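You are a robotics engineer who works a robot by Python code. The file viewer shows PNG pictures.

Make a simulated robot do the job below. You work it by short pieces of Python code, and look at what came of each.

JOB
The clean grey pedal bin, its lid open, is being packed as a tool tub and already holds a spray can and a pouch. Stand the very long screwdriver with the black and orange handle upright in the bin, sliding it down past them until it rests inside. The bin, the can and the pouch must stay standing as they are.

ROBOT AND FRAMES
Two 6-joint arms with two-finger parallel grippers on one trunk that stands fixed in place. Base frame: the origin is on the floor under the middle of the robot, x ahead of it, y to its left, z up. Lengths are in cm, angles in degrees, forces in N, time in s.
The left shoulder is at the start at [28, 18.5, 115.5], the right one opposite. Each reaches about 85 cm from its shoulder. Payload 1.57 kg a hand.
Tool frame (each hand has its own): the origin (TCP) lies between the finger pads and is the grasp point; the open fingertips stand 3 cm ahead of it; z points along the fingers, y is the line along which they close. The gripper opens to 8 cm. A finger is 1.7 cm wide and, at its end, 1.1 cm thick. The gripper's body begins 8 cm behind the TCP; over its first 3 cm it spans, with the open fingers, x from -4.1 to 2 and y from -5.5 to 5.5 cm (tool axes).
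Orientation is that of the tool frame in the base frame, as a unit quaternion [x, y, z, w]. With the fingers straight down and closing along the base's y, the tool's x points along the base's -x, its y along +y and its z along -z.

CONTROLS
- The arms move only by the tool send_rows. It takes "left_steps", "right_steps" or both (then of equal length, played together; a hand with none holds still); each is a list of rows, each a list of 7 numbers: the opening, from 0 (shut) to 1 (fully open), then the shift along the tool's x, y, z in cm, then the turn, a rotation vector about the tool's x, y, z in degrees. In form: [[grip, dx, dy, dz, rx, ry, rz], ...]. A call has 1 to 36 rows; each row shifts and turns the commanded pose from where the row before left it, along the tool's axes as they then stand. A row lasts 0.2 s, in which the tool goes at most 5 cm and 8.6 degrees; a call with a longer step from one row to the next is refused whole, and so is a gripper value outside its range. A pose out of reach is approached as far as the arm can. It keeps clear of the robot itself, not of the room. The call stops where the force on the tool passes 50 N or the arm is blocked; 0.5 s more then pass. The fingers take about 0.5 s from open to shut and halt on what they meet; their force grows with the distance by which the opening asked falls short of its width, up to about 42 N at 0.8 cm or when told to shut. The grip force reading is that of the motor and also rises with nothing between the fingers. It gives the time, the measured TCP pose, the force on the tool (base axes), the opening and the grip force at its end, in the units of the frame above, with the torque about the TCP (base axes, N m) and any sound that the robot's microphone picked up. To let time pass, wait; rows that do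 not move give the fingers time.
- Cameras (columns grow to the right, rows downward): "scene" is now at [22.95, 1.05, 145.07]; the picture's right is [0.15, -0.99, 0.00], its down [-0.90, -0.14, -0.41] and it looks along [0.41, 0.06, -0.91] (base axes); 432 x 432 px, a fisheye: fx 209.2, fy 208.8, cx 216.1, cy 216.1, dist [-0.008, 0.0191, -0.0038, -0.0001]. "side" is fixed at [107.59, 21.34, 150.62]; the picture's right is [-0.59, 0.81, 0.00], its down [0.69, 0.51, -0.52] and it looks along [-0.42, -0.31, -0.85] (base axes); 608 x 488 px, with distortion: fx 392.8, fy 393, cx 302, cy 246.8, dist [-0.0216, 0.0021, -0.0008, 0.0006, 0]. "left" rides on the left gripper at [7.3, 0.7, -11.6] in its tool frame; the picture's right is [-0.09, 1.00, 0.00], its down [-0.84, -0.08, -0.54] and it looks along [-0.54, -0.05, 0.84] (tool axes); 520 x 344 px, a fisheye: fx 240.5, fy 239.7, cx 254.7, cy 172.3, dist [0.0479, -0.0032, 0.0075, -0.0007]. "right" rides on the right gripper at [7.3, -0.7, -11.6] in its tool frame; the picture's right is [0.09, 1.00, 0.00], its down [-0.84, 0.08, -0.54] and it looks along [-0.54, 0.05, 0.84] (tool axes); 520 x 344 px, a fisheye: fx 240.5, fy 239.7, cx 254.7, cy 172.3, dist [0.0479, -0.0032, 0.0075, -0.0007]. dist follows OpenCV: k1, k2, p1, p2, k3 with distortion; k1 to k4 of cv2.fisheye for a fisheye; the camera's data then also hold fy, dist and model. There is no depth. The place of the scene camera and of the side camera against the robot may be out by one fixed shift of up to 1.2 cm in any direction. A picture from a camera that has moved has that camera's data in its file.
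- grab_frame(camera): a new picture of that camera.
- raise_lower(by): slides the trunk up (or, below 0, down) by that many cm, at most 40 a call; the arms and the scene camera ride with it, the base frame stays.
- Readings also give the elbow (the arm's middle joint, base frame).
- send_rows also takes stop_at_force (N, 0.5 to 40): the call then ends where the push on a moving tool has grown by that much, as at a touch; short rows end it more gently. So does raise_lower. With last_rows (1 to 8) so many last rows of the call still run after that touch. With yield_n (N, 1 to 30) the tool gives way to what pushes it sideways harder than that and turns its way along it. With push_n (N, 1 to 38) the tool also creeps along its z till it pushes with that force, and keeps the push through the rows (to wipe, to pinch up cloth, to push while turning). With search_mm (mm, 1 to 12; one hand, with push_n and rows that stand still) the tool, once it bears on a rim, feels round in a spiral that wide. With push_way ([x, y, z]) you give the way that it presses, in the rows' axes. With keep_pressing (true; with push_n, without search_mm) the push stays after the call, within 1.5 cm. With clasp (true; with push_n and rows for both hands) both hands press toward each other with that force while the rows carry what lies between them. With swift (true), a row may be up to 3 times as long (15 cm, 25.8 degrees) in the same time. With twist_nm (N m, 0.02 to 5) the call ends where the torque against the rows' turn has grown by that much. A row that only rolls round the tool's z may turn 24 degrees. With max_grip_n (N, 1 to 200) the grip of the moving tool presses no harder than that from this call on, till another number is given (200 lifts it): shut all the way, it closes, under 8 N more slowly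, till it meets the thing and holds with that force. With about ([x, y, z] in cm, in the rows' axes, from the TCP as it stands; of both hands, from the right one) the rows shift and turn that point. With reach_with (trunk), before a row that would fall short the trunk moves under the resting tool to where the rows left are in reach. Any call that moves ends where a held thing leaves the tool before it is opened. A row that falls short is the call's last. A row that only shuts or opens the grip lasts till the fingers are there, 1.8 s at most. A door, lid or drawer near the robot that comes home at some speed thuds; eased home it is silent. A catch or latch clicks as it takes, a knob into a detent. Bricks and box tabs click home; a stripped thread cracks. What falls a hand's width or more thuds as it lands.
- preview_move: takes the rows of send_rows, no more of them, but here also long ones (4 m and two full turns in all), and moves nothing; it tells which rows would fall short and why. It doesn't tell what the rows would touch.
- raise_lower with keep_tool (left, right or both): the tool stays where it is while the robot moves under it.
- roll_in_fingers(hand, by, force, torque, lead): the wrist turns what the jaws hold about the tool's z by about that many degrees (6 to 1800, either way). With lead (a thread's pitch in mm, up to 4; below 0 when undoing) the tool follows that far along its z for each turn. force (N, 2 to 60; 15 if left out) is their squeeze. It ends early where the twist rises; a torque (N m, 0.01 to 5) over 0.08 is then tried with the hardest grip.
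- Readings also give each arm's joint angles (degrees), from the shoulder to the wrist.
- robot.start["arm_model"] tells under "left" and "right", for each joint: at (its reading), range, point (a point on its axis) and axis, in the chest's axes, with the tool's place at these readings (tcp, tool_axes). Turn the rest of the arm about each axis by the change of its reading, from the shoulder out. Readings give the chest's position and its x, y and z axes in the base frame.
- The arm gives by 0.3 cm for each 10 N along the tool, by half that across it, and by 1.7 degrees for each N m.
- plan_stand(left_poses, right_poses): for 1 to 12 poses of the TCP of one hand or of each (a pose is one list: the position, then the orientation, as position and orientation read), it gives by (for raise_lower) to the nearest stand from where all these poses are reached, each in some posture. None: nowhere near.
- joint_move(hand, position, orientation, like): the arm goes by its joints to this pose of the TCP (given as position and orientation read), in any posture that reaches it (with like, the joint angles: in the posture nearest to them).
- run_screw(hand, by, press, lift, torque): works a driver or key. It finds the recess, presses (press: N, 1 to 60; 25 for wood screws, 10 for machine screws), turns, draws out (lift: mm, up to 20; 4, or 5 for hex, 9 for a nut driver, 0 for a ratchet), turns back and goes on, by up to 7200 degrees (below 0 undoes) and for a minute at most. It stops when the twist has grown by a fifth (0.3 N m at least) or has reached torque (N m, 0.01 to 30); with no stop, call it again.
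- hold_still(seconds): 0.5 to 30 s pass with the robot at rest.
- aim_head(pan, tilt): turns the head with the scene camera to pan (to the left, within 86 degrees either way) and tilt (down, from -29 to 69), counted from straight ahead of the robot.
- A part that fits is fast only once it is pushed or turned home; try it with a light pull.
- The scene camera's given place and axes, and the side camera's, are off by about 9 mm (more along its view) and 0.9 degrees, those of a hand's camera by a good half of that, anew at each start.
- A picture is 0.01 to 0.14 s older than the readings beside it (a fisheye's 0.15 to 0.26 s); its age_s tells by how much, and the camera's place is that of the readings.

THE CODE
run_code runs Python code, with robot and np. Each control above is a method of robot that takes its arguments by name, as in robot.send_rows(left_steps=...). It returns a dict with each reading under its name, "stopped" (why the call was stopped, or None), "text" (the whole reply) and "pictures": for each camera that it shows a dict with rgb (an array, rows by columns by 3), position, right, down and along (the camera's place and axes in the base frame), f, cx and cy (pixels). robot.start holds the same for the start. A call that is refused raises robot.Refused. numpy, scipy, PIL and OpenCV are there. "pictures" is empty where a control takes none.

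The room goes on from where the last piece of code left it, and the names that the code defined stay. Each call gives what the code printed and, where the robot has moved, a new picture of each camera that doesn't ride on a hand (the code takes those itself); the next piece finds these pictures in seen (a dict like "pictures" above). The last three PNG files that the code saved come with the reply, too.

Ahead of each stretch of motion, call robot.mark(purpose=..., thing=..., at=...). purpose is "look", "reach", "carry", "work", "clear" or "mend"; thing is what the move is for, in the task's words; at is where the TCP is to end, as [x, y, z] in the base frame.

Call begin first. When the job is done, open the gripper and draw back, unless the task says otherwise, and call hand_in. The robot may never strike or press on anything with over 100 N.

Request:
begin()

```text
The code runs in /workdir/runs/start0.
time: 0.0
left_position: [58.44, 17.3, 98.59]
left_orientation: [0.0, 1.0, -0.001, 0.0]
left_force: [-0.6, 0.6, 0.2]
left_torque: [0.01, -0.02, -0.02]
left_grip_width: 7.99
left_finger_force: 0.1
left_joint angles: [-2.2, 18.9, 0.0, 134.1, 0.1, 27.0, 2.1]
left_elbow: [42.21, 17.97, 145.4]
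right_position: [56.25, -24.65, 107.37]
right_orientation: [0.0, 1.0, 0.0, 0.0]
right_force: [0.2, 0.0, 0.3]
right_torque: [0.01, 0.0, 0.01]
right_grip_width: 8.02
right_finger_force: 0.2
right_joint angles: [12.1, 4.2, 0.0, 131.0, 0.0, 44.8, -12.1]
right_elbow: [33.72, -19.84, 147.57]
trunk travel left (down, up): [-75.0, 24.0]
chest position: [28.05, 0.01, 115.54]
chest axes: [[1.0, 0.0, -0.0001], [0.0, 1.0, 0.0], [0.0001, 0.0, 1.0]]
head pan, tilt: [8.6, 65.6]
at 0 s; pictures: scene, side
```

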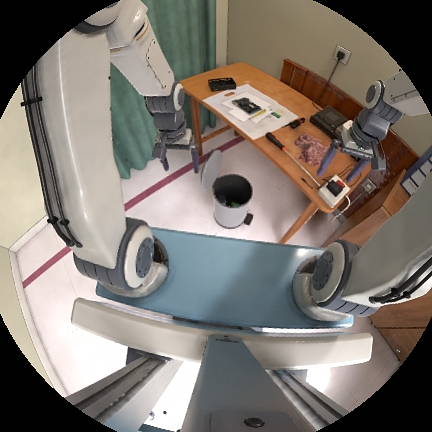

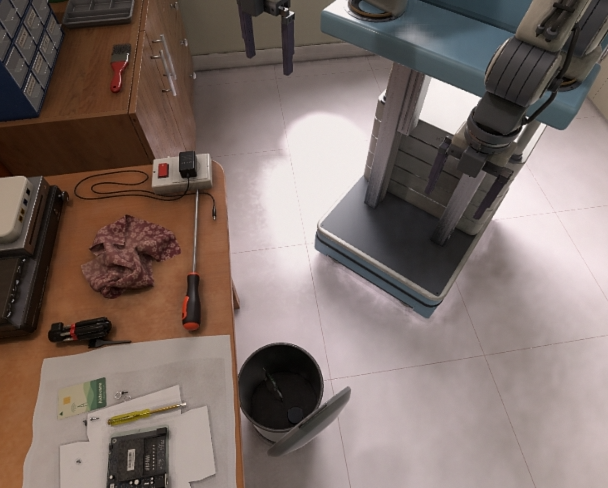

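```python
import cv2, json
from PIL import Image
print(robot.start.keys())
for k,v in robot.start.items():
    if k not in('pictures','text'): print(k,v)
for c,p in robot.start['pictures'].items():
    print(c,{k:v for k,v in p.items() if k!='rgb'})
def save(rgb,name,box=None,s=3):
    im=Image.fromarray(np.asarray(rgb).astype(np.uint8))
    if box: im=im.crop(box)
    im=im.resize((int(im.width*s),int(im.height*s)),Image.LANCZOS); im.save(name)
P0=robot.start['pictures']
save(P0['side']['rgb'],'side.png',(130,130,400,488),3)
save(P0['scene']['rgb'],'scene.png',(170,60,400,260),4.5)
```

```text
dict_keys(['stopped', 'text', 'time', 'left_position', 'left_orientation', 'left_force', 'left_torque', 'left_grip_width', 'left_finger_force', 'left_joint angles', 'left_elbow', 'right_position', 'right_orientation', 'right_force', 'right_torque', 'right_grip_width', 'right_finger_force', 'right_joint angles', 'right_elbow', 'trunk travel left (down, up)', 'chest position', 'chest axes', 'head pan, tilt', 'pictures', 'arm_model'])
stopped None
time 0.0
left_position [58.44, 17.3, 98.59]
left_orientation [0.0, 1.0, -0.001, 0.0]
left_force [-0.6, 0.6, 0.2]
left_torque [0.01, -0.02, -0.02]
left_grip_width 7.99
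left_finger_force 0.1
left_joint angles [-2.2, 18.9, 0.0, 134.1, 0.1, 27.0, 2.1]
left_elbow [42.21, 17.97, 145.4]
right_position [56.25, -24.65, 107.37]
right_orientation [0.0, 1.0, 0.0, 0.0]
right_force [0.2, 0.0, 0.3]
right_torque [0.01, 0.0, 0.01]
right_grip_width 8.02
right_finger_force 0.2
right_joint angles [12.1, 4.2, 0.0, 131.0, 0.0, 44.8, -12.1]
right_elbow [33.72, -19.84, 147.57]
trunk travel left (down, up) [-75.0, 24.0]
chest position [28.05, 0.01, 115.54]
chest axes [[1.0, 0.0, -0.0001], [0.0, 1.0, 0.0], [0.0001, 0.0, 1.0]]
head pan, tilt [8.6, 65.6]
arm_model {'left': {'at': [-2.22, 18.92, 0.0, 134.06, 0.08, 26.99, 2.13], 'range': [[-112.0, 112.0], [-18.0, 155.0], [0.0, 0.0], [2.0, 147.0], [-164.0, 164.0], [-115.0, 115.0], [-172.0, 172.0]], 'point': [[-0.01, 18.5, -9.99], [-0.01, 18.5, 0.01], [3.19, 18.38, 9.34], [13.99, 17.96, 29.95], [21.39, 17.67, 23.25], [30.38, 17.32, 5.6], [30.38, 17.32, -1.4]], 'axis': [[-0.0001, 0.0, 1.0], [0.0388, 0.9992, 0.0], [0.0, 0.0, 0.0], [0.0388, 0.9992, 0.0], [-0.454, 0.0176, 0.8908], [0.0375, 0.9993, -0.0007], [-0.0005, 0.0007, 1.0]], 'slides': [False, False, False, False, False, False, False], 'tcp': [30.39, 17.31, -16.9], 'tool_axes': [[-1.0, 0.0003, -0.0005], [0.0003, 1.0, -0.0007], [0.0005, -0.0007, -1.0]]}, 'right': {'at': [12.13, 4.2, 0.0, 131.01, -0.01, 44.78, -12.12], 'range': [[-112.0, 112.0], [-18.0, 155.0], [0.0, 0.0], [2.0, 147.0], [-164.0, 164.0], [-115.0, 115.0], [-172.0, 172.0]], 'point': [[-0.01, -18.5, -9.99], [-0.01, -18.5, 0.01], [0.7, -18.65, 9.84], [5.8, -19.75, 32.52], [14.69, -21.66, 28.41], [28.34, -24.59, 14.35], [28.34, -24.59, 7.35]], 'axis': [[0.0001, 0.0, -1.0], [0.2101, 0.9777, 0.0], [0.0, 0.0, 0.0], [0.2101, 0.9777, 0.0], [0.6888, -0.148, -0.7096], [0.21, 0.9777, -0.0001], [0.0002, -0.0001, -1.0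]], 'slides': [False, False, False, False, False, False, False], 'tcp': [28.34, -24.59, -8.15], 'tool_axes': [[-1.0, 0.0, -0.0002], [0.0, 1.0, -0.0001], [0.0002, -0.0001, -1.0]]}}
scene {'position': array([ 22.95,   1.05, 145.07]), 'right': array([ 0.1499, -0.9887,  0.    ]), 'down': array([-0.9003, -0.1365, -0.4133]), 'along': array([ 0.4087,  0.062 , -0.9106]), 'f': 209.2, 'cx': 216.1, 'cy': 216.1, 'fy': 208.8, 'dist': array([-0.008 ,  0.0191, -0.0038, -0.0001]), 'model': 'fisheye', 'age_s': 0.253}
right {'position': array([ 48.94, -25.39, 118.82]), 'right': array([-9.120e-02,  9.958e-01, -9.000e-04]), 'down': array([0.8368, 0.0772, 0.542 ]), 'along': array([ 0.5398,  0.0488, -0.8404]), 'f': 240.5, 'cx': 254.7, 'cy': 172.3, 'fy': 239.7, 'dist': array([ 0.0479, -0.0032,  0.0075, -0.0007]), 'model': 'fisheye', 'age_s': 0.154}
left {'position': array([ 51.12,  18.  , 110.2 ]), 'right': array([ 9.320e-02,  9.956e-01, -5.000e-04]), 'down': array([ 0.8361, -0.078 ,  0.543 ]), 'along': array([ 0.5406, -0.0511, -0.8397]), 'f': 240.5, 'cx': 254.7, 'cy': 172.3, 'fy': 239.7, 'dist': array([ 0.0479, -0.0032,  0.0075, -0.0007]), 'model': 'fisheye', 'age_s': 0.26}
side {'position': array([107.59,  21.34, 150.62]), 'right': array([-0.593 ,  0.8052,  0.    ]), 'down': array([ 0.6873,  0.5062, -0.521 ]), 'along': array([-0.4195, -0.309 , -0.8536]), 'f': 392.8, 'cx': 302.0, 'cy': 246.8, 'fy': 393.0, 'dist': array([-0.0216,  0.0021, -0.0008,  0.0006,  0.    ]), 'model': 'radial', 'age_s': 0.026}
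at 0 s; pictures: side.png, scene.png
```

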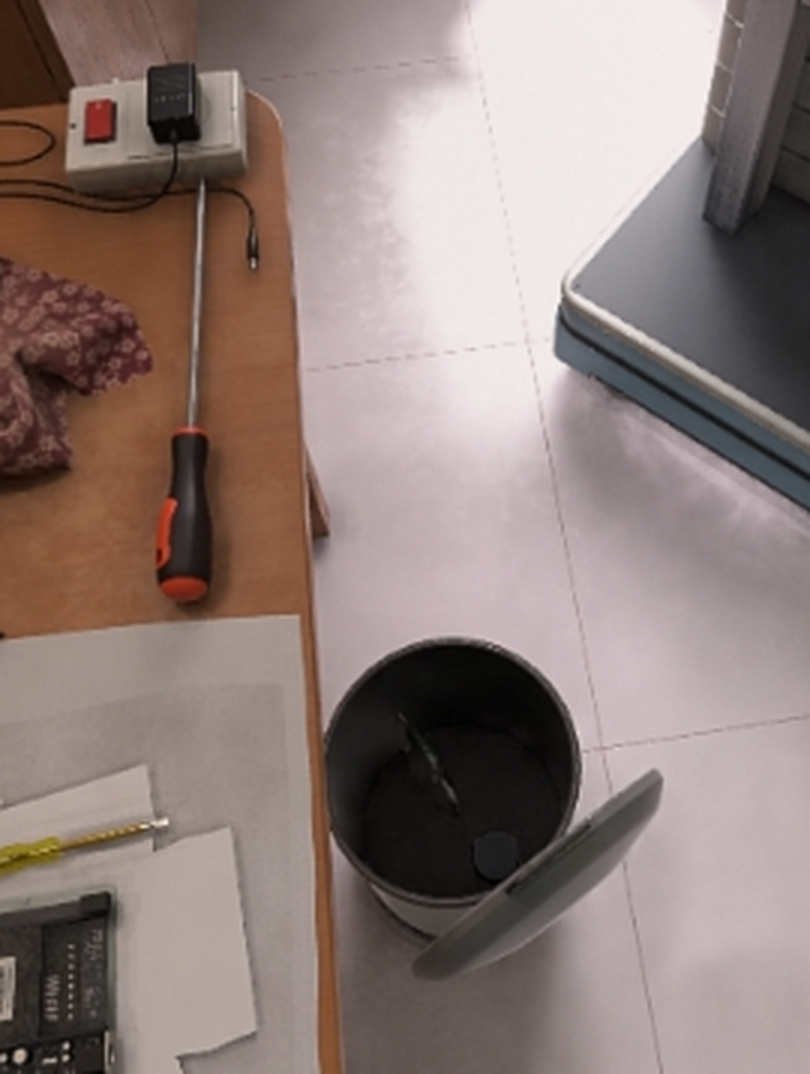

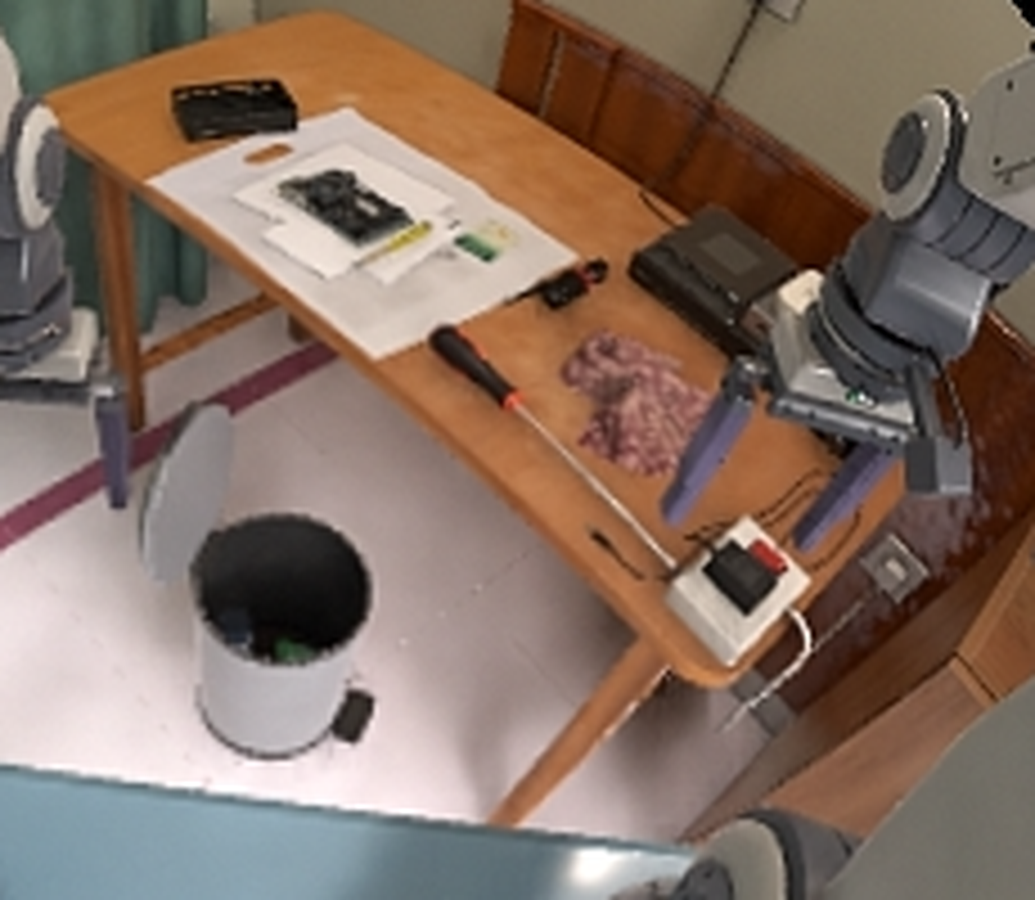

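```python
save(P0['left']['rgb'],'l.png',None,2.5)
save(P0['right']['rgb'],'r.png',None,2.5)
from scipy.spatial.transform import Rotation as Rot
def K(p): return np.array([[p['f'],0,p['cx']],[0,p.get('fy',p['f']),p['cy']],[0,0,1.]])
def Rc(p): return np.array([p['right'],p['down'],p['along']],float).T
def ray(p,u,v):
    pt=np.array([[[u,v]]],float)
    if p['model']=='fisheye':
        xd=(u-p['cx'])/p['f']; yd=(v-p['cy'])/p['fy']; td=np.hypot(xd,yd); k=p['dist']; t=td
        for i in range(30):
            f=t*(1+k[0]*t**2+k[1]*t**4+k[2]*t**6+k[3]*t**8)-td
            t-=f/(1+3*k[0]*t**2+5*k[1]*t**4+7*k[2]*t**6+9*k[3]*t**8)
        d=np.array([np.sin(t)*xd/max(td,1e-9),np.sin(t)*yd/max(td,1e-9),np.cos(t)])
    else:
        q=cv2.undistortPoints(pt,K(p),np.array(p['dist'],float))[0,0]; d=np.array([q[0],q[1],1.])
    d=Rc(p)@d
    return np.array(p['position'],float),d/np.linalg.norm(d)
def proj(p,X):
    X=np.atleast_2d(np.array(X,float)); c=(X-np.array(p['position']))@Rc(p)
    if p['model']=='fisheye':
        r=np.hypot(c[:,0],c[:,1]); t=np.arctan2(r,c[:,2]); k=p['dist']
        td=t*(1+k[0]*t**2+k[1]*t**4+k[2]*t**6+k[3]*t**8)
        return np.stack([p['cx']+p['f']*td*c[:,0]/np.maximum(r,1e-9),p['cy']+p['fy']*td*c[:,1]/np.maximum(r,1e-9)],1)
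    return cv2.projectPoints(c,np.zeros(3),np.zeros(3),K(p),np.array(p['dist'],float))[0][:,0]
def tri(*obs):
    A=np.zeros((3,3));b=np.zeros(3);rs=[ray(*o) for o in obs]
    for o,d in rs:
        M=np.eye(3)-np.outer(d,d);A+=M;b+=M@o
    X=np.linalg.solve(A,b)
    return X.round(2),[round(float(np.linalg.norm(np.cross(X-o,d))),2) for o,d in rs]
def onz(p,u,v,z):
    o,d=ray(p,u,v); return (o+d*(z-o[2])/d[2]).round(2)
sd=lambda x,y:(P0['side'],130+x/3-.5,130+y/3-.5)
sc=lambda x,y:(P0['scene'],170+x/4.5-.5,60+y/4.5-.5)
print('collar',tri(sd(191,431),sc(514,401)))
print('butt',tri(sd(184,592),sc(438,334)))
print('paper corner',tri(sd(299,615),sc(376,359)))
print('bin rim',tri(sd(453,771),sc(281,590)))
print('can',tri(sd(496,855),sc(233,618)))
```

```text
collar (array([ 90.57, -19.41,  78.08]), [0.05, 0.05])
butt (array([ 99.19, -11.66,  77.69]), [0.01, 0.01])
paper corner (array([95.63, -5.33, 75.92]), [0.07, 0.07])
bin rim (array([91.69,  1.69, 33.63]), [0.21, 0.21])
can (array([93.84,  8.32, 20.28]), [0.11, 0.11])
at 0 s; pictures: l.png, r.png
```

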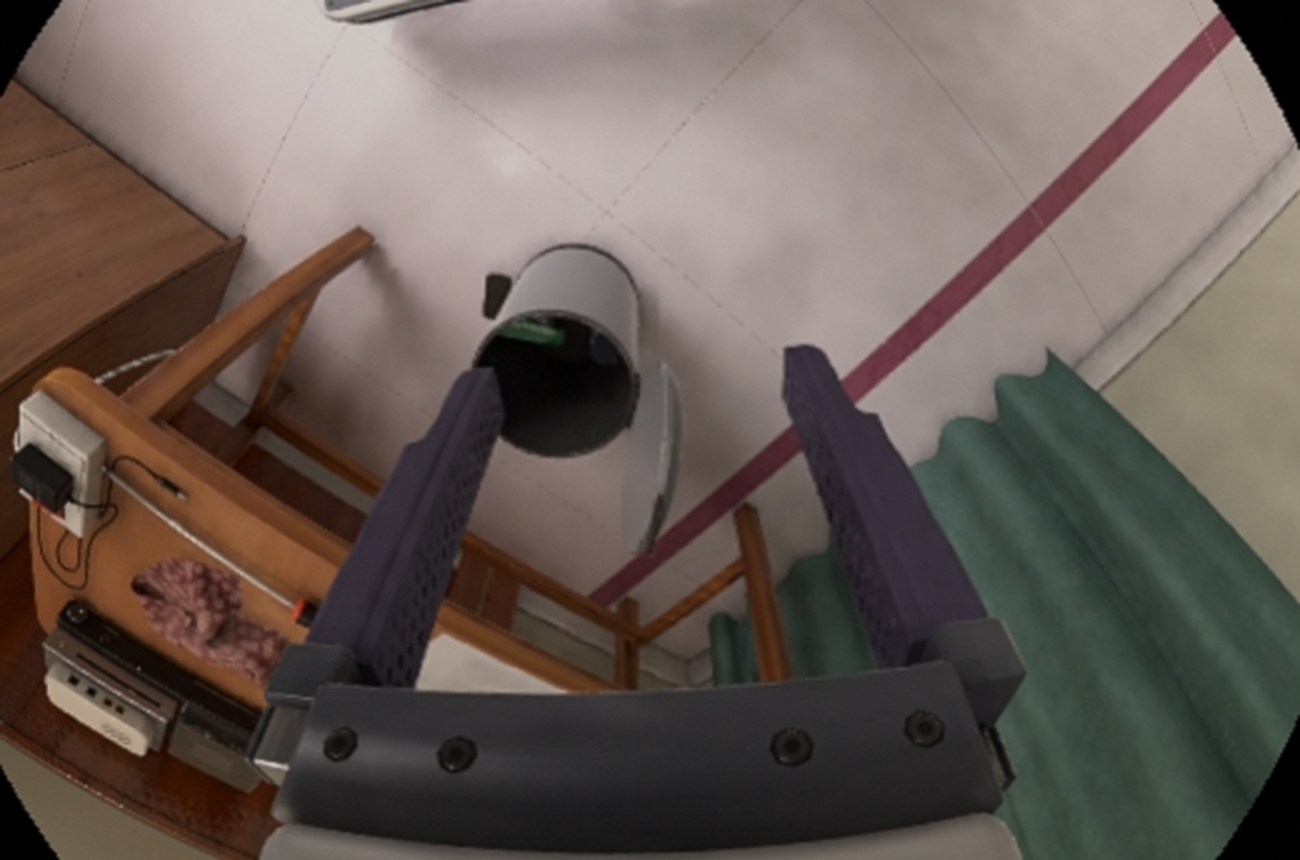

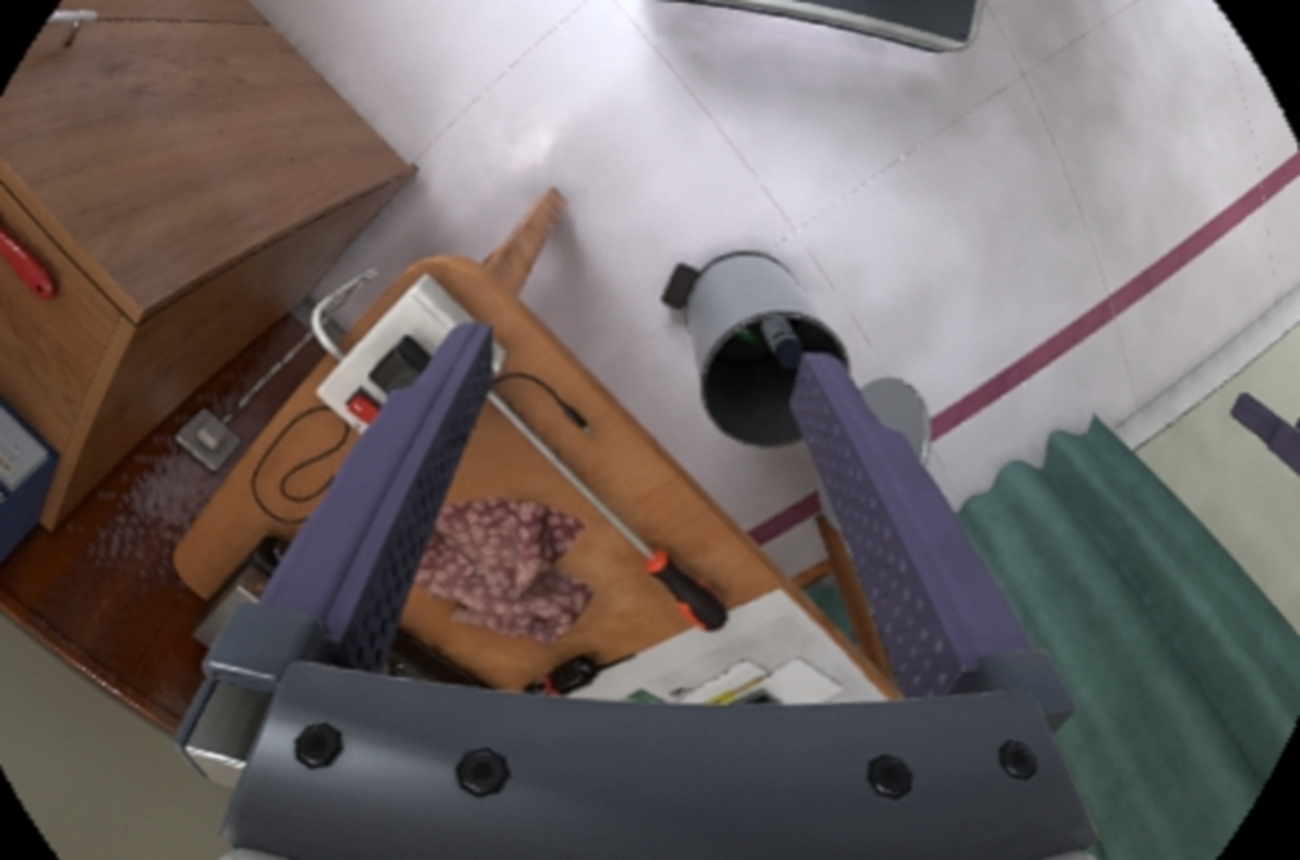

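```python
def saveg(rgb,name,box,s,g=0.5):
    a=(np.asarray(rgb)/255.)**g*255
    save(a,name,box,s)
saveg(P0['side']['rgb'],'a.png',(225,330,365,470),7,0.5)
saveg(P0['left']['rgb'],'b.png',(170,85,290,230),7,0.55)
saveg(P0['right']['rgb'],'c.png',(250,85,390,215),7,0.55)
```

```text
at 0 s; pictures: a.png, b.png, c.png
```

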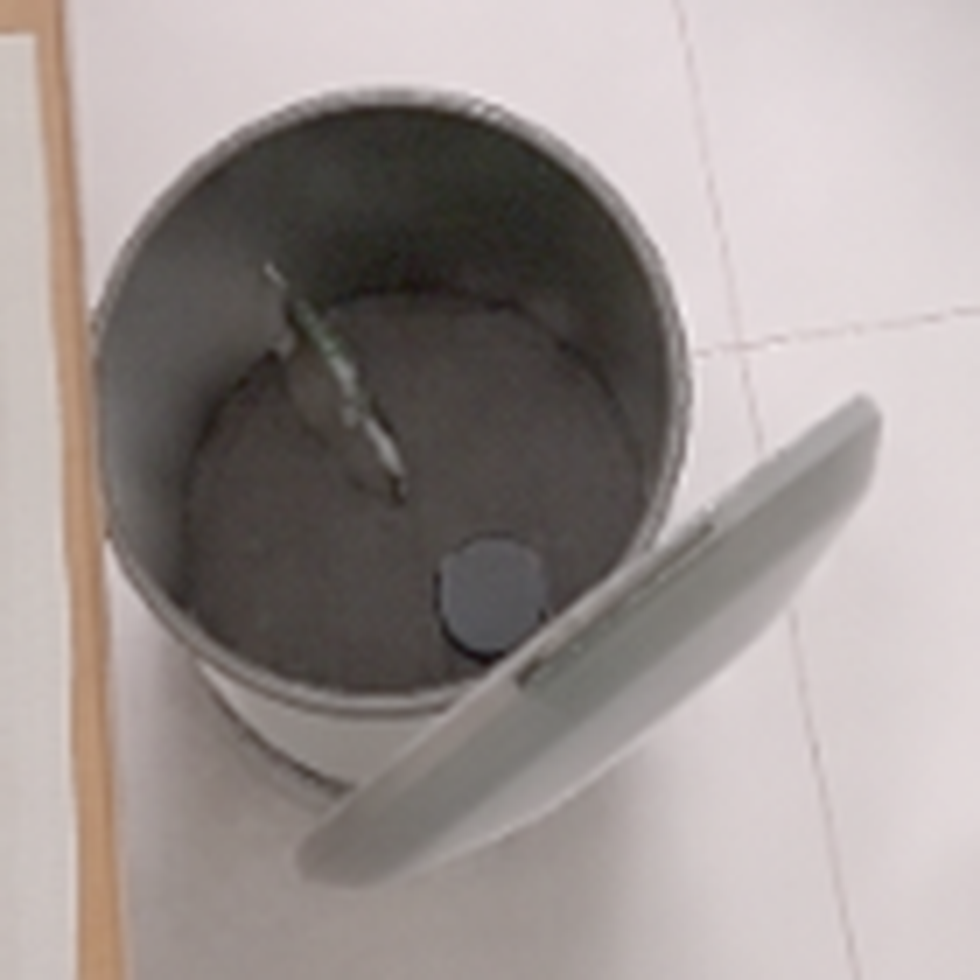

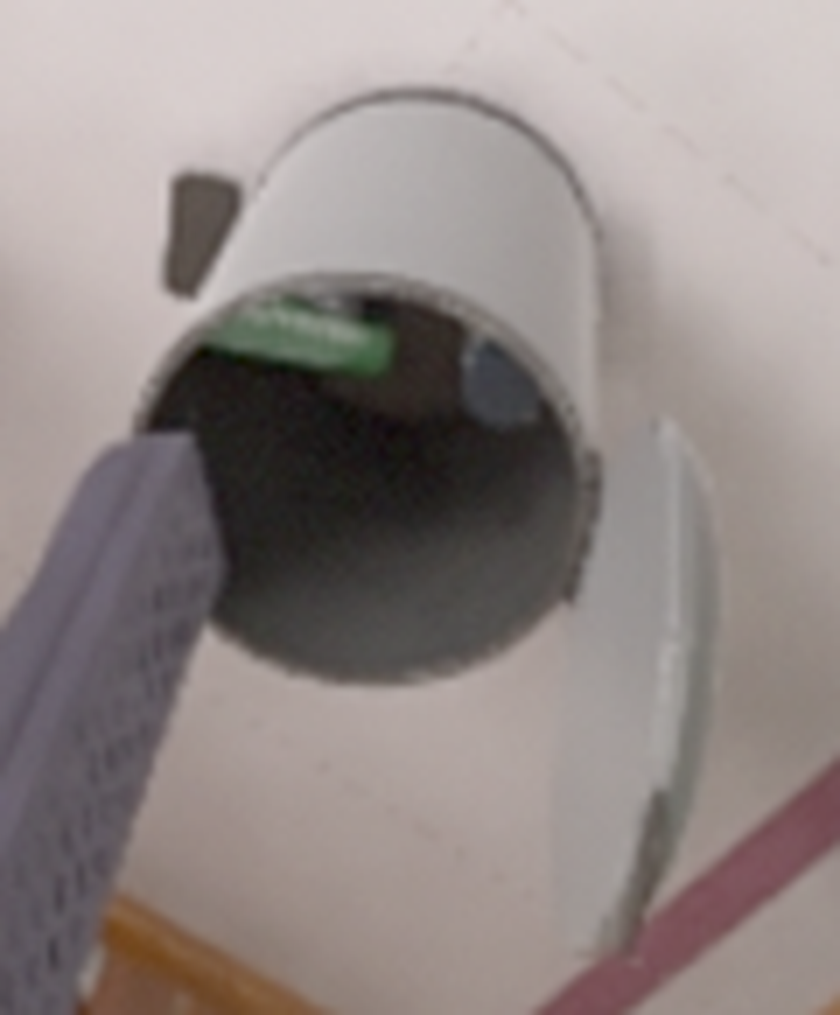

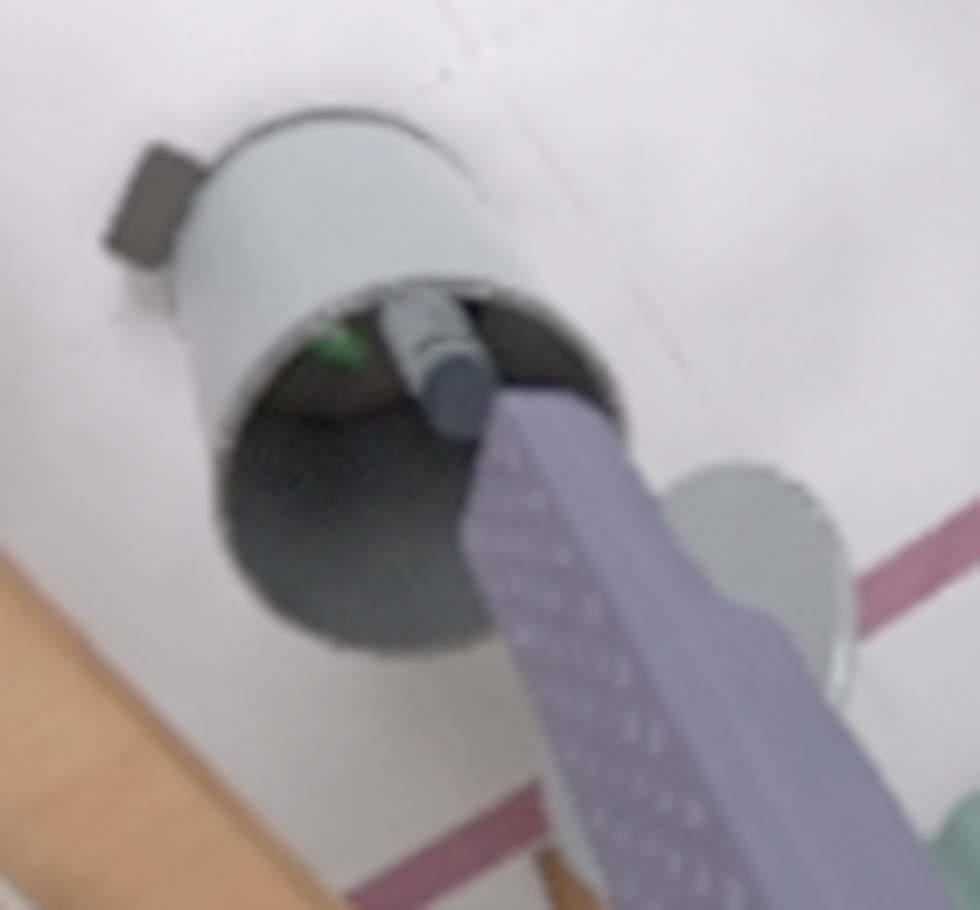

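```python
saveg(P0['side']['rgb'],'a.png',(135,140,255,350),6,0.8)
saveg(P0['left']['rgb'],'b.png',(0,135,150,285),7,0.7)
saveg(P0['right']['rgb'],'c.png',(115,95,335,275),6,0.7)
```

```text
at 0 s; pictures: a.png, b.png, c.png
```

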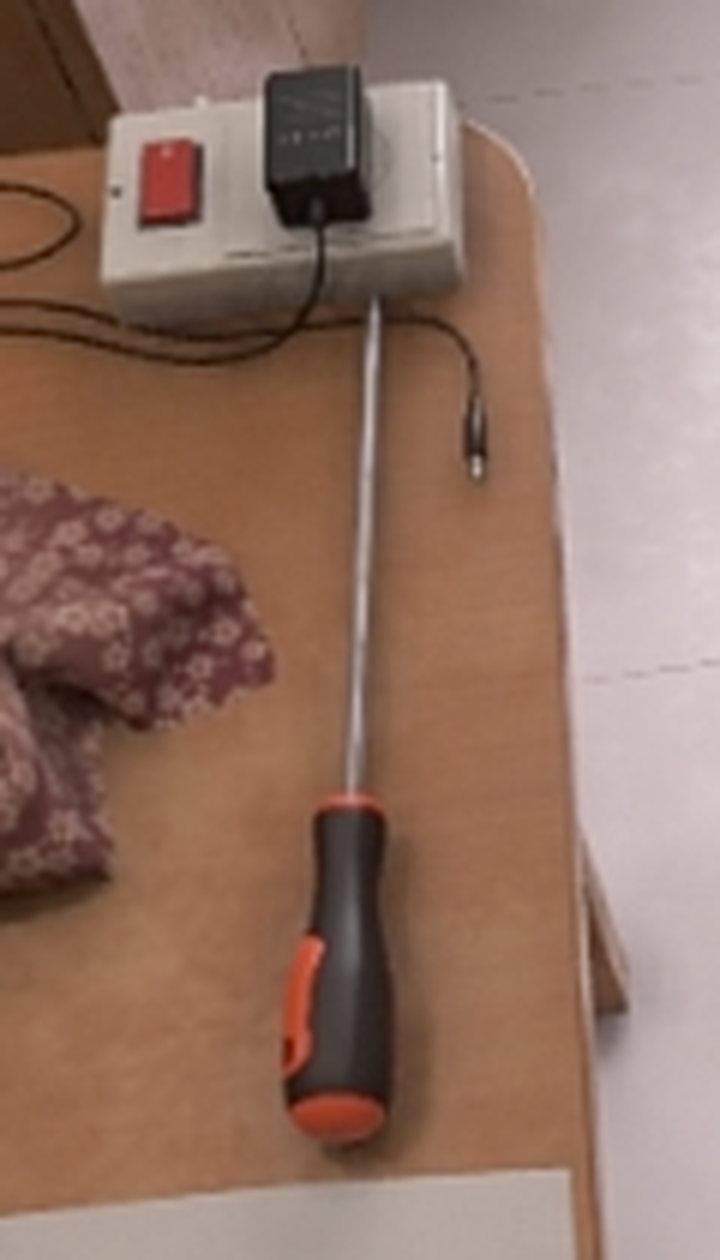

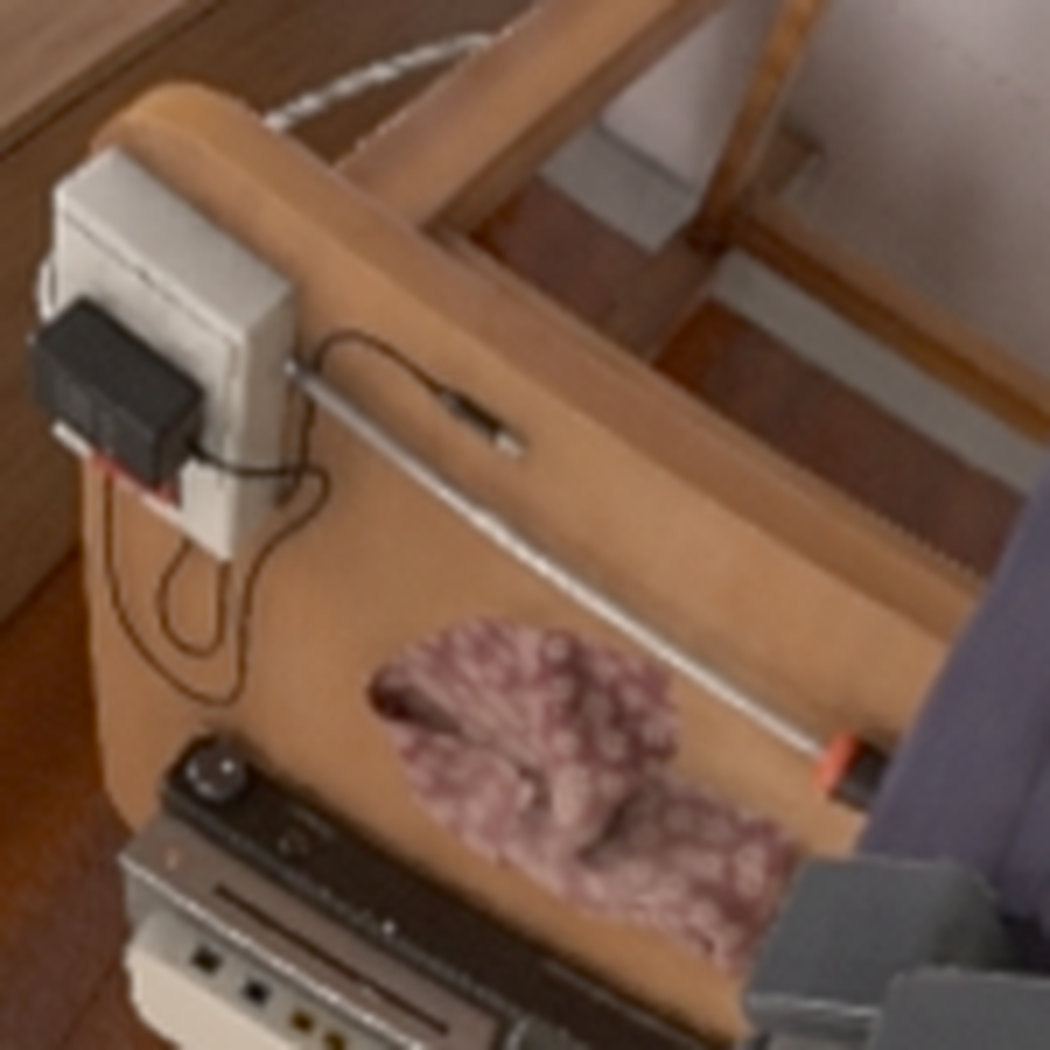

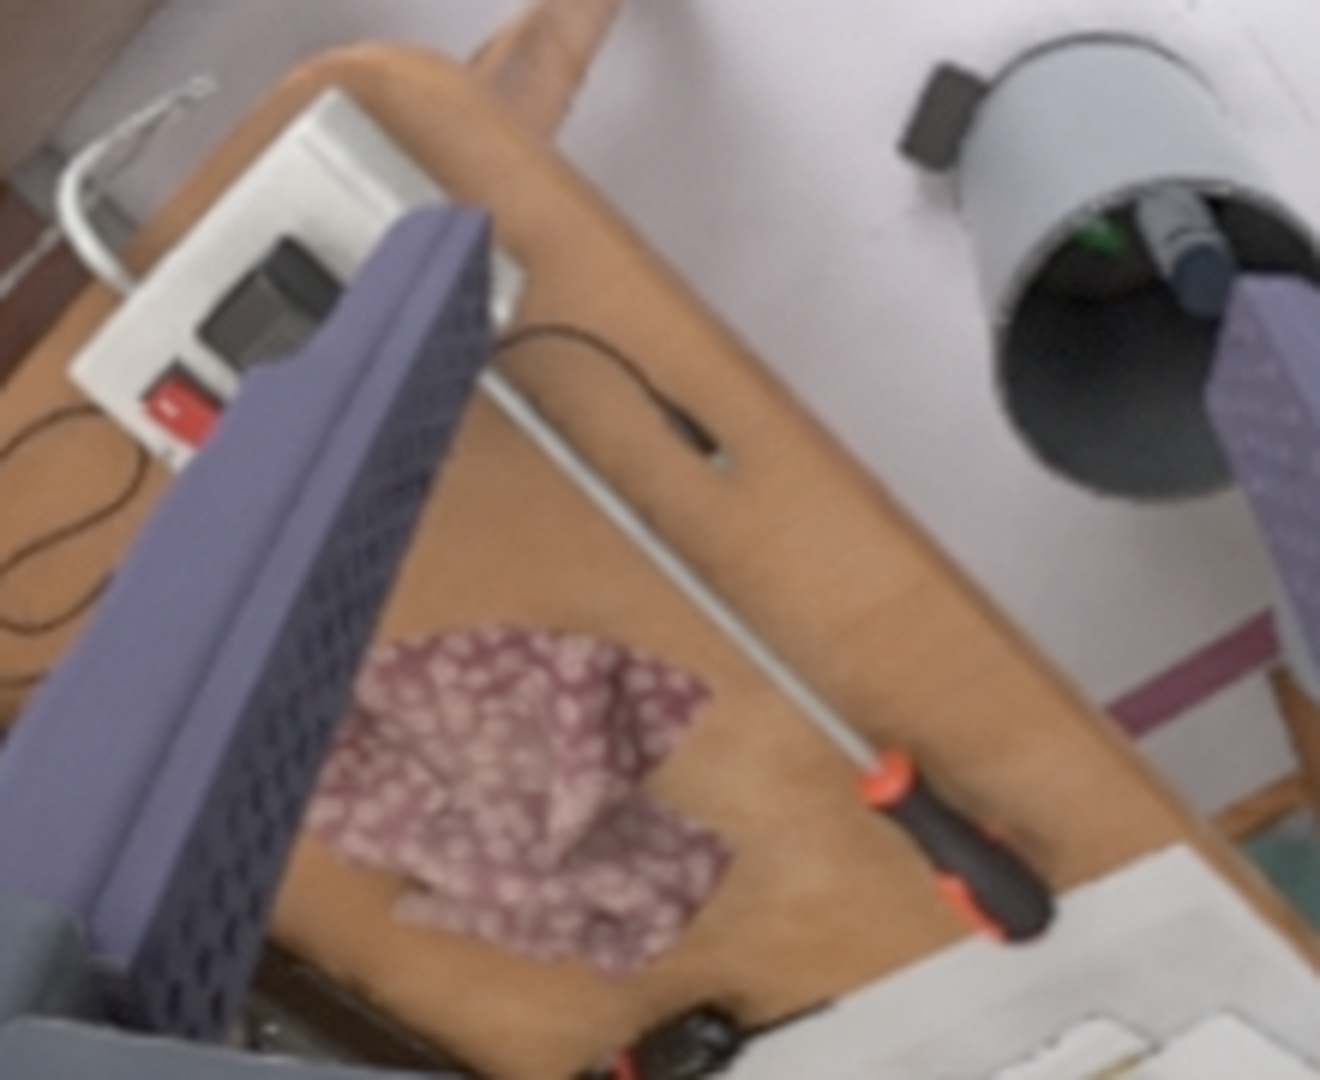

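```python
saveg(P0['scene']['rgb'],'a.png',(250,110,370,230),9,0.9)
saveg(P0['scene']['rgb'],'b.png',(185,135,295,250),9,0.7)
saveg(P0['side']['rgb'],'c.png',(175,175,215,215),22,0.8)
```

```text
at 0 s; pictures: a.png, b.png, c.png
```

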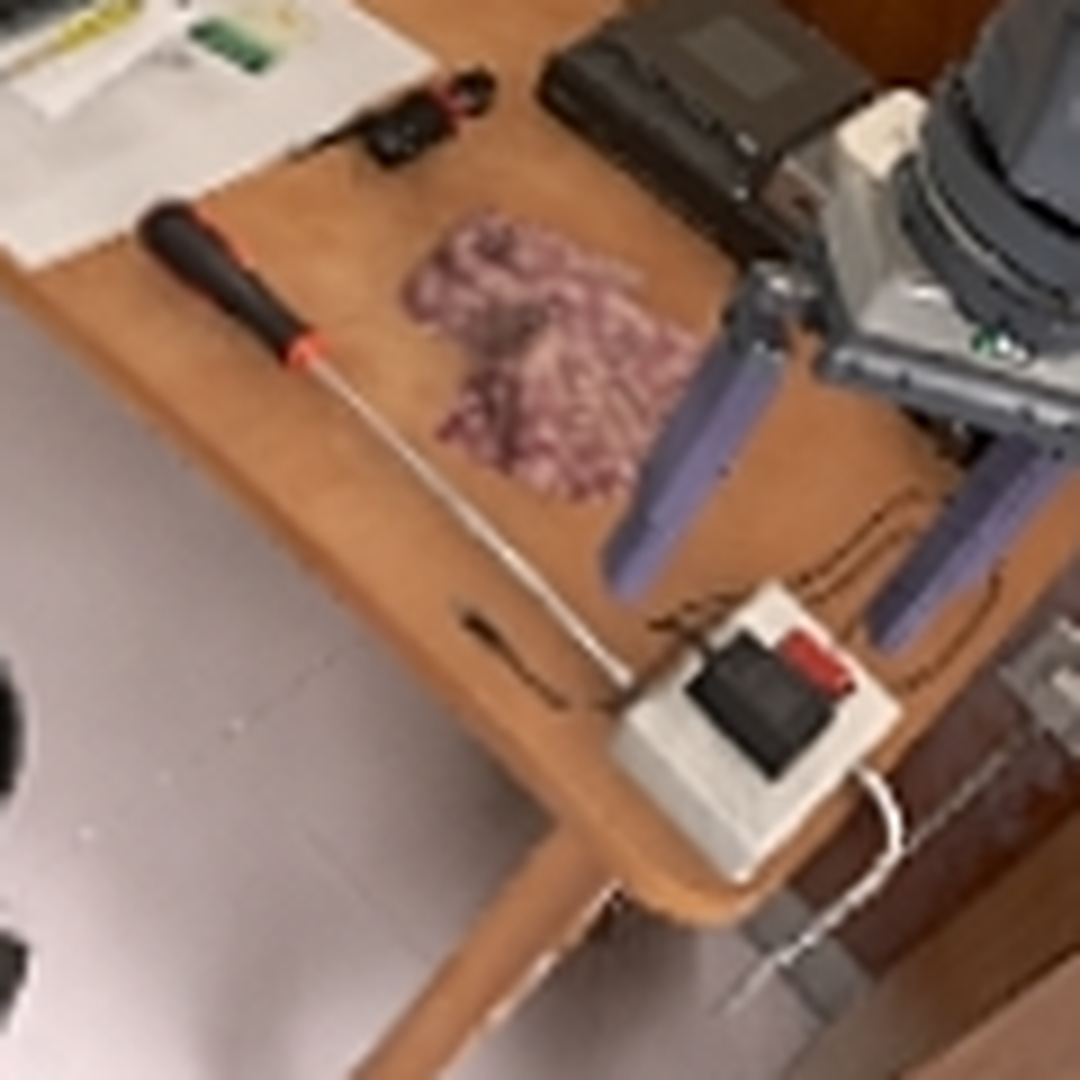

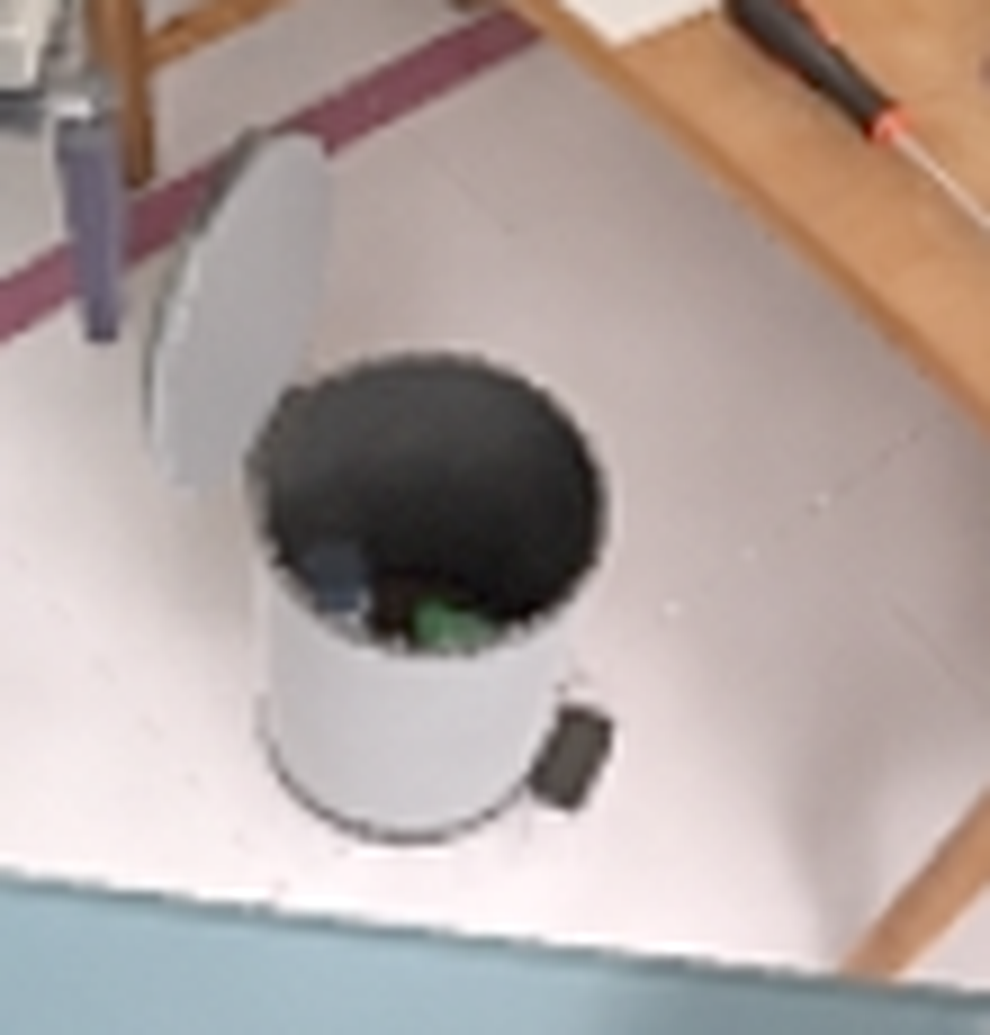

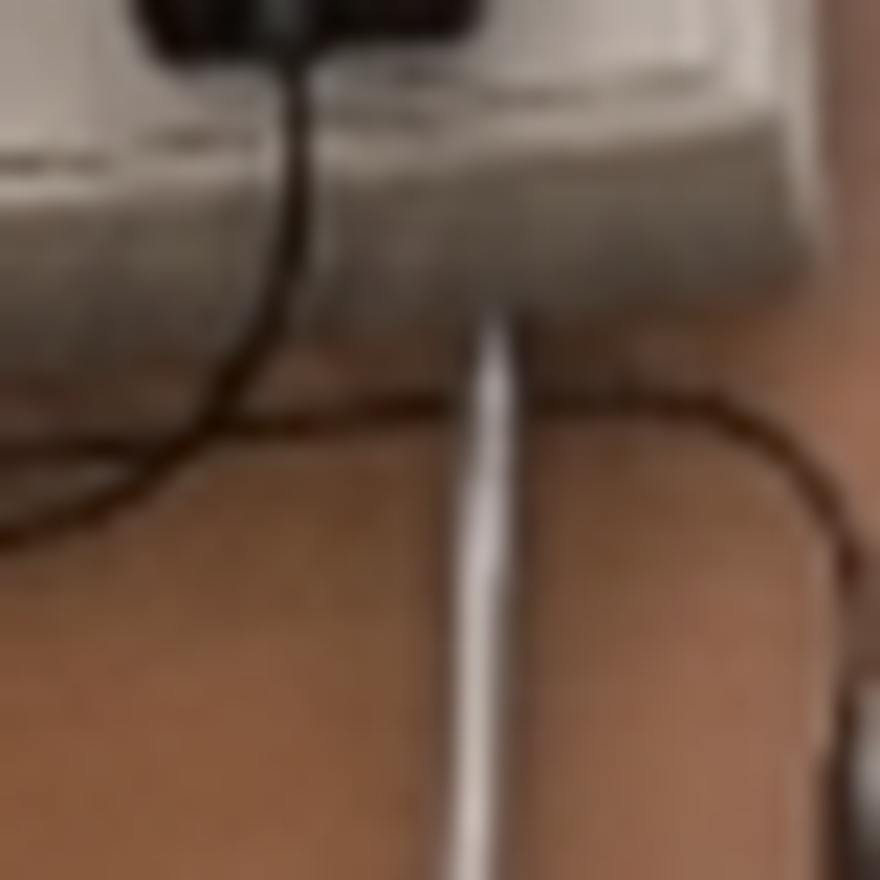

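```python
from scipy.optimize import least_squares
def cr(x0,y0,s): return lambda x,y:(x0+x/s-.5,y0+y/s-.5)
S1=cr(135,140,6);L1=cr(0,135,7);R1=cr(115,95,6);C1=cr(250,110,9)
S2=cr(225,330,7);L2=cr(170,85,7);R2=cr(250,85,7);C2=cr(185,135,9); F=cr(0,0,2.5); O=cr(0,0,1)
feat={
'collar':{'side':S1(350,803),'left':L1(838,765),'right':R1(888,780),'scene':C1(304,350)},
'tip':{'side':S1(376,298),'left':L1(290,368)},
'plug':{'side':S1(477,455),'left':L1(498,433),'right':R1(712,449),'scene':C1(468,618)},
'paper':{'side':S1(569,1170),'right':R1(1186,843),'scene':C1(30,268),'left':F(441,634)},
'cloth':{'side':S1(274,682),'right':R1(712,690),'scene':C1(438,432)},
'switch':{'side':S1(168,181),'scene':C1(816,661)},
'strip1':{'side':S1(465,283),'left':L1(296,285),'right':R1(526,272),'scene':C1(612,748)},
'strip2':{'left':L1(113,147),'right':R1(335,88),'scene':C1(737,884)},
'can':{'side':S2(494,594),'left':L2(502,385),'right':R2(462,397),'scene':C2(335,568)},
'tile':{'side':S2(742,347),'left':F(606,213),'right':F(793,231)},
'ped1':{'left':L2(173,175),'right':R2(157,141),'scene':C2(578,812)},
'ped2':{'left':L2(166,290),'right':R2(102,243),'scene':C2(614,720)},
'cab':{'left':F(245,238),'right':F(417,168)},
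}
known=[('side',O(251,57),[56.25,-24.65-4.55,104.37]),('side',O(288,73),[56.25,-24.65+4.55,104.37]),
('side',O(429,193),[58.44,17.3-4.55,95.59]),('side',O(478,216),[58.44,17.3+4.55,95.59]),
('scene',C1(620,592),[56.25,-24.65+4.55,104.37]),('scene',C1(885,644),[56.25,-24.65-4.55,104.37]),('scene',C2(103,335),[58.44,17.3-4.55,95.59])]
for c,uv,X in known: print(c,np.round(uv,1),proj(P0[c],X).round(1))
rim={'side':[S2(*q) for q in[(400,88),(230,140),(120,275),(92,400),(130,570),(250,690),(380,718),(670,530),(695,400),(660,260),(550,130)]],
'left':[L2(*q) for q in[(350,272),(230,298),(140,410),(260,660),(380,686),(500,655),(590,500),(555,370),(460,295)]],
'right':[R2(*q) for q in[(440,278),(320,315),(235,410),(214,500),(265,610),(400,654),(480,640),(560,315),(622,400)]],
'scene':[C2(*q) for q in[(420,350),(310,380),(245,470),(290,595),(430,660),(560,610),(612,500),(550,390)]]}
base={'left':[L2(*q) for q in[(415,88),(320,115),(265,178),(520,118),(595,215)]],'right':[R2(*q) for q in[(335,106),(250,130),(420,128)]],'scene':[C2(*q) for q in[(410,843),(300,800),(262,735),(500,812)]],'side':[S2(*q) for q in[(230,730),(330,792)]]}
cams=['side','scene','left','right']; names=list(feat)
def adj(p,d):
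    q=dict(p);R=Rot.from_rotvec(np.radians(d[3:6])).as_matrix()
    q['position']=np.array(p['position'])+d[:3]
    for k in('right','down','along'): q[k]=R@np.array(p[k])
    return q
X0=np.array([tri(*[(P0[c],*uv) for c,uv in feat[n].items()])[0] for n in names]); print(dict(zip(names,X0.tolist())))
def circ_res(p,uv,cx,cy,z,r):
    o,d=ray(p,*uv);t=(z-o[2])/d[2];q=o+d*t
    return (np.hypot(q[0]-cx,q[1]-cy)-r)*p['f']/t
def res(x):
    Q={c:adj(P0[c],x[6*i:6*i+6]) for i,c in enumerate(cams)};r=[]
    for i,c in enumerate(cams):
        s=(0.8,0.6) if i<2 else (0.33,0.33)
        r+=list(x[6*i:6*i+3]/s[0])+list(x[6*i+3:6*i+6]/s[1])
    X=x[29:].reshape(-1,3)
    for n,Xn in zip(names,X):
        for c,uv in feat[n].items(): r+=list((proj(Q[c],Xn)[0]-uv)/0.7)
        if n in('tile','cab'): r.append(Xn[2]/0.1)
    for c,uv,Xk in known: r+=list((proj(Q[c],Xk)[0]-uv)/1.2)
    for c in rim:
        for uv in rim[c]: r.append(circ_res(Q[c],uv,*x[24:28])/0.7)
    for c in base:
        for uv in base[c]: r.append(circ_res(Q[c],uv,x[24],x[25],0.3,x[28])/1.0)
    return np.array(r)
sol=least_squares(res,np.r_[np.zeros(24),91.7,1.7,33.6,13,13,X0.ravel()],loss='soft_l1')
x=sol.x; print(x[:24].reshape(4,6).round(2)); print('bin',x[24:29].round(2)); print(np.abs(sol.fun).max(), sol.cost)
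Q={c:adj(P0[c],x[6*i:6*i+6]) for i,c in enumerate(cams)}; CAL={c:x[6*i:6*i+6] for i,c in enumerate(cams)}
PT=dict(zip(names,x[29:].reshape(-1,3)))
for n in names: print(n,PT[n].round(2))
```

```text
side [250.5  56.5] [[249.8  59. ]]
side [287.5  72.5] [[286.5  76.1]]
side [428.5 192.5] [[426.1 193.9]]
side [477.5 215.5] [[473.6 218.6]]
scene [318.4 175.3] [[316.  176.6]]
scene [347.8 181.1] [[344.9 182.8]]
scene [195.9 171.7] [[194.8 171.6]]
{'collar': [90.81, -19.46, 77.01], 'tip': [73.0, -35.95, 75.38], 'plug': [76.5, -27.37, 75.58], 'paper': [95.61, -5.42, 75.32], 'cloth': [88.21, -26.85, 75.74], 'switch': [75.31, -44.31, 80.1], 'strip1': [70.33, -34.08, 75.34], 'strip2': [64.78, -41.05, 74.22], 'can': [93.81, 7.95, 18.0], 'tile': [74.13, 9.37, -1.46], 'ped1': [82.81, -13.82, 3.11], 'ped2': [91.76, -16.51, 1.64], 'cab': [67.83, -69.85, -6.03]}
[[ 0.05 -0.08 -0.99 -0.19  0.06  0.01]
 [ 0.45  0.82 -0.49  0.19  0.27 -0.95]
 [-0.24  0.04  0.79 -0.3  -0.04 -0.02]
 [ 0.24 -0.13  0.11  0.38  0.22  0.09]]
bin [91.51  1.45 34.64 12.33 12.48]
2.3984086450016315 19.27583664994813
collar [ 90.67 -19.52  77.16]
tip [ 73.13 -36.    75.88]
plug [ 76.4  -27.33  75.7 ]
paper [95.6  -5.45 75.48]
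cloth [ 88.2  -26.81  75.14]
switch [ 75.13 -44.71  78.9 ]
strip1 [ 70.18 -33.95  75.37]
strip2 [ 64.03 -40.25  75.3 ]
can [93.53  7.84 18.41]
tile [73.97  9.19 -0.  ]
ped1 [ 81.71 -13.46   5.7 ]
ped2 [ 90.42 -16.19   4.02]
cab [ 66.85 -66.89  -0.  ]
at 0 s; pictures: none, as the robot has not moved
```

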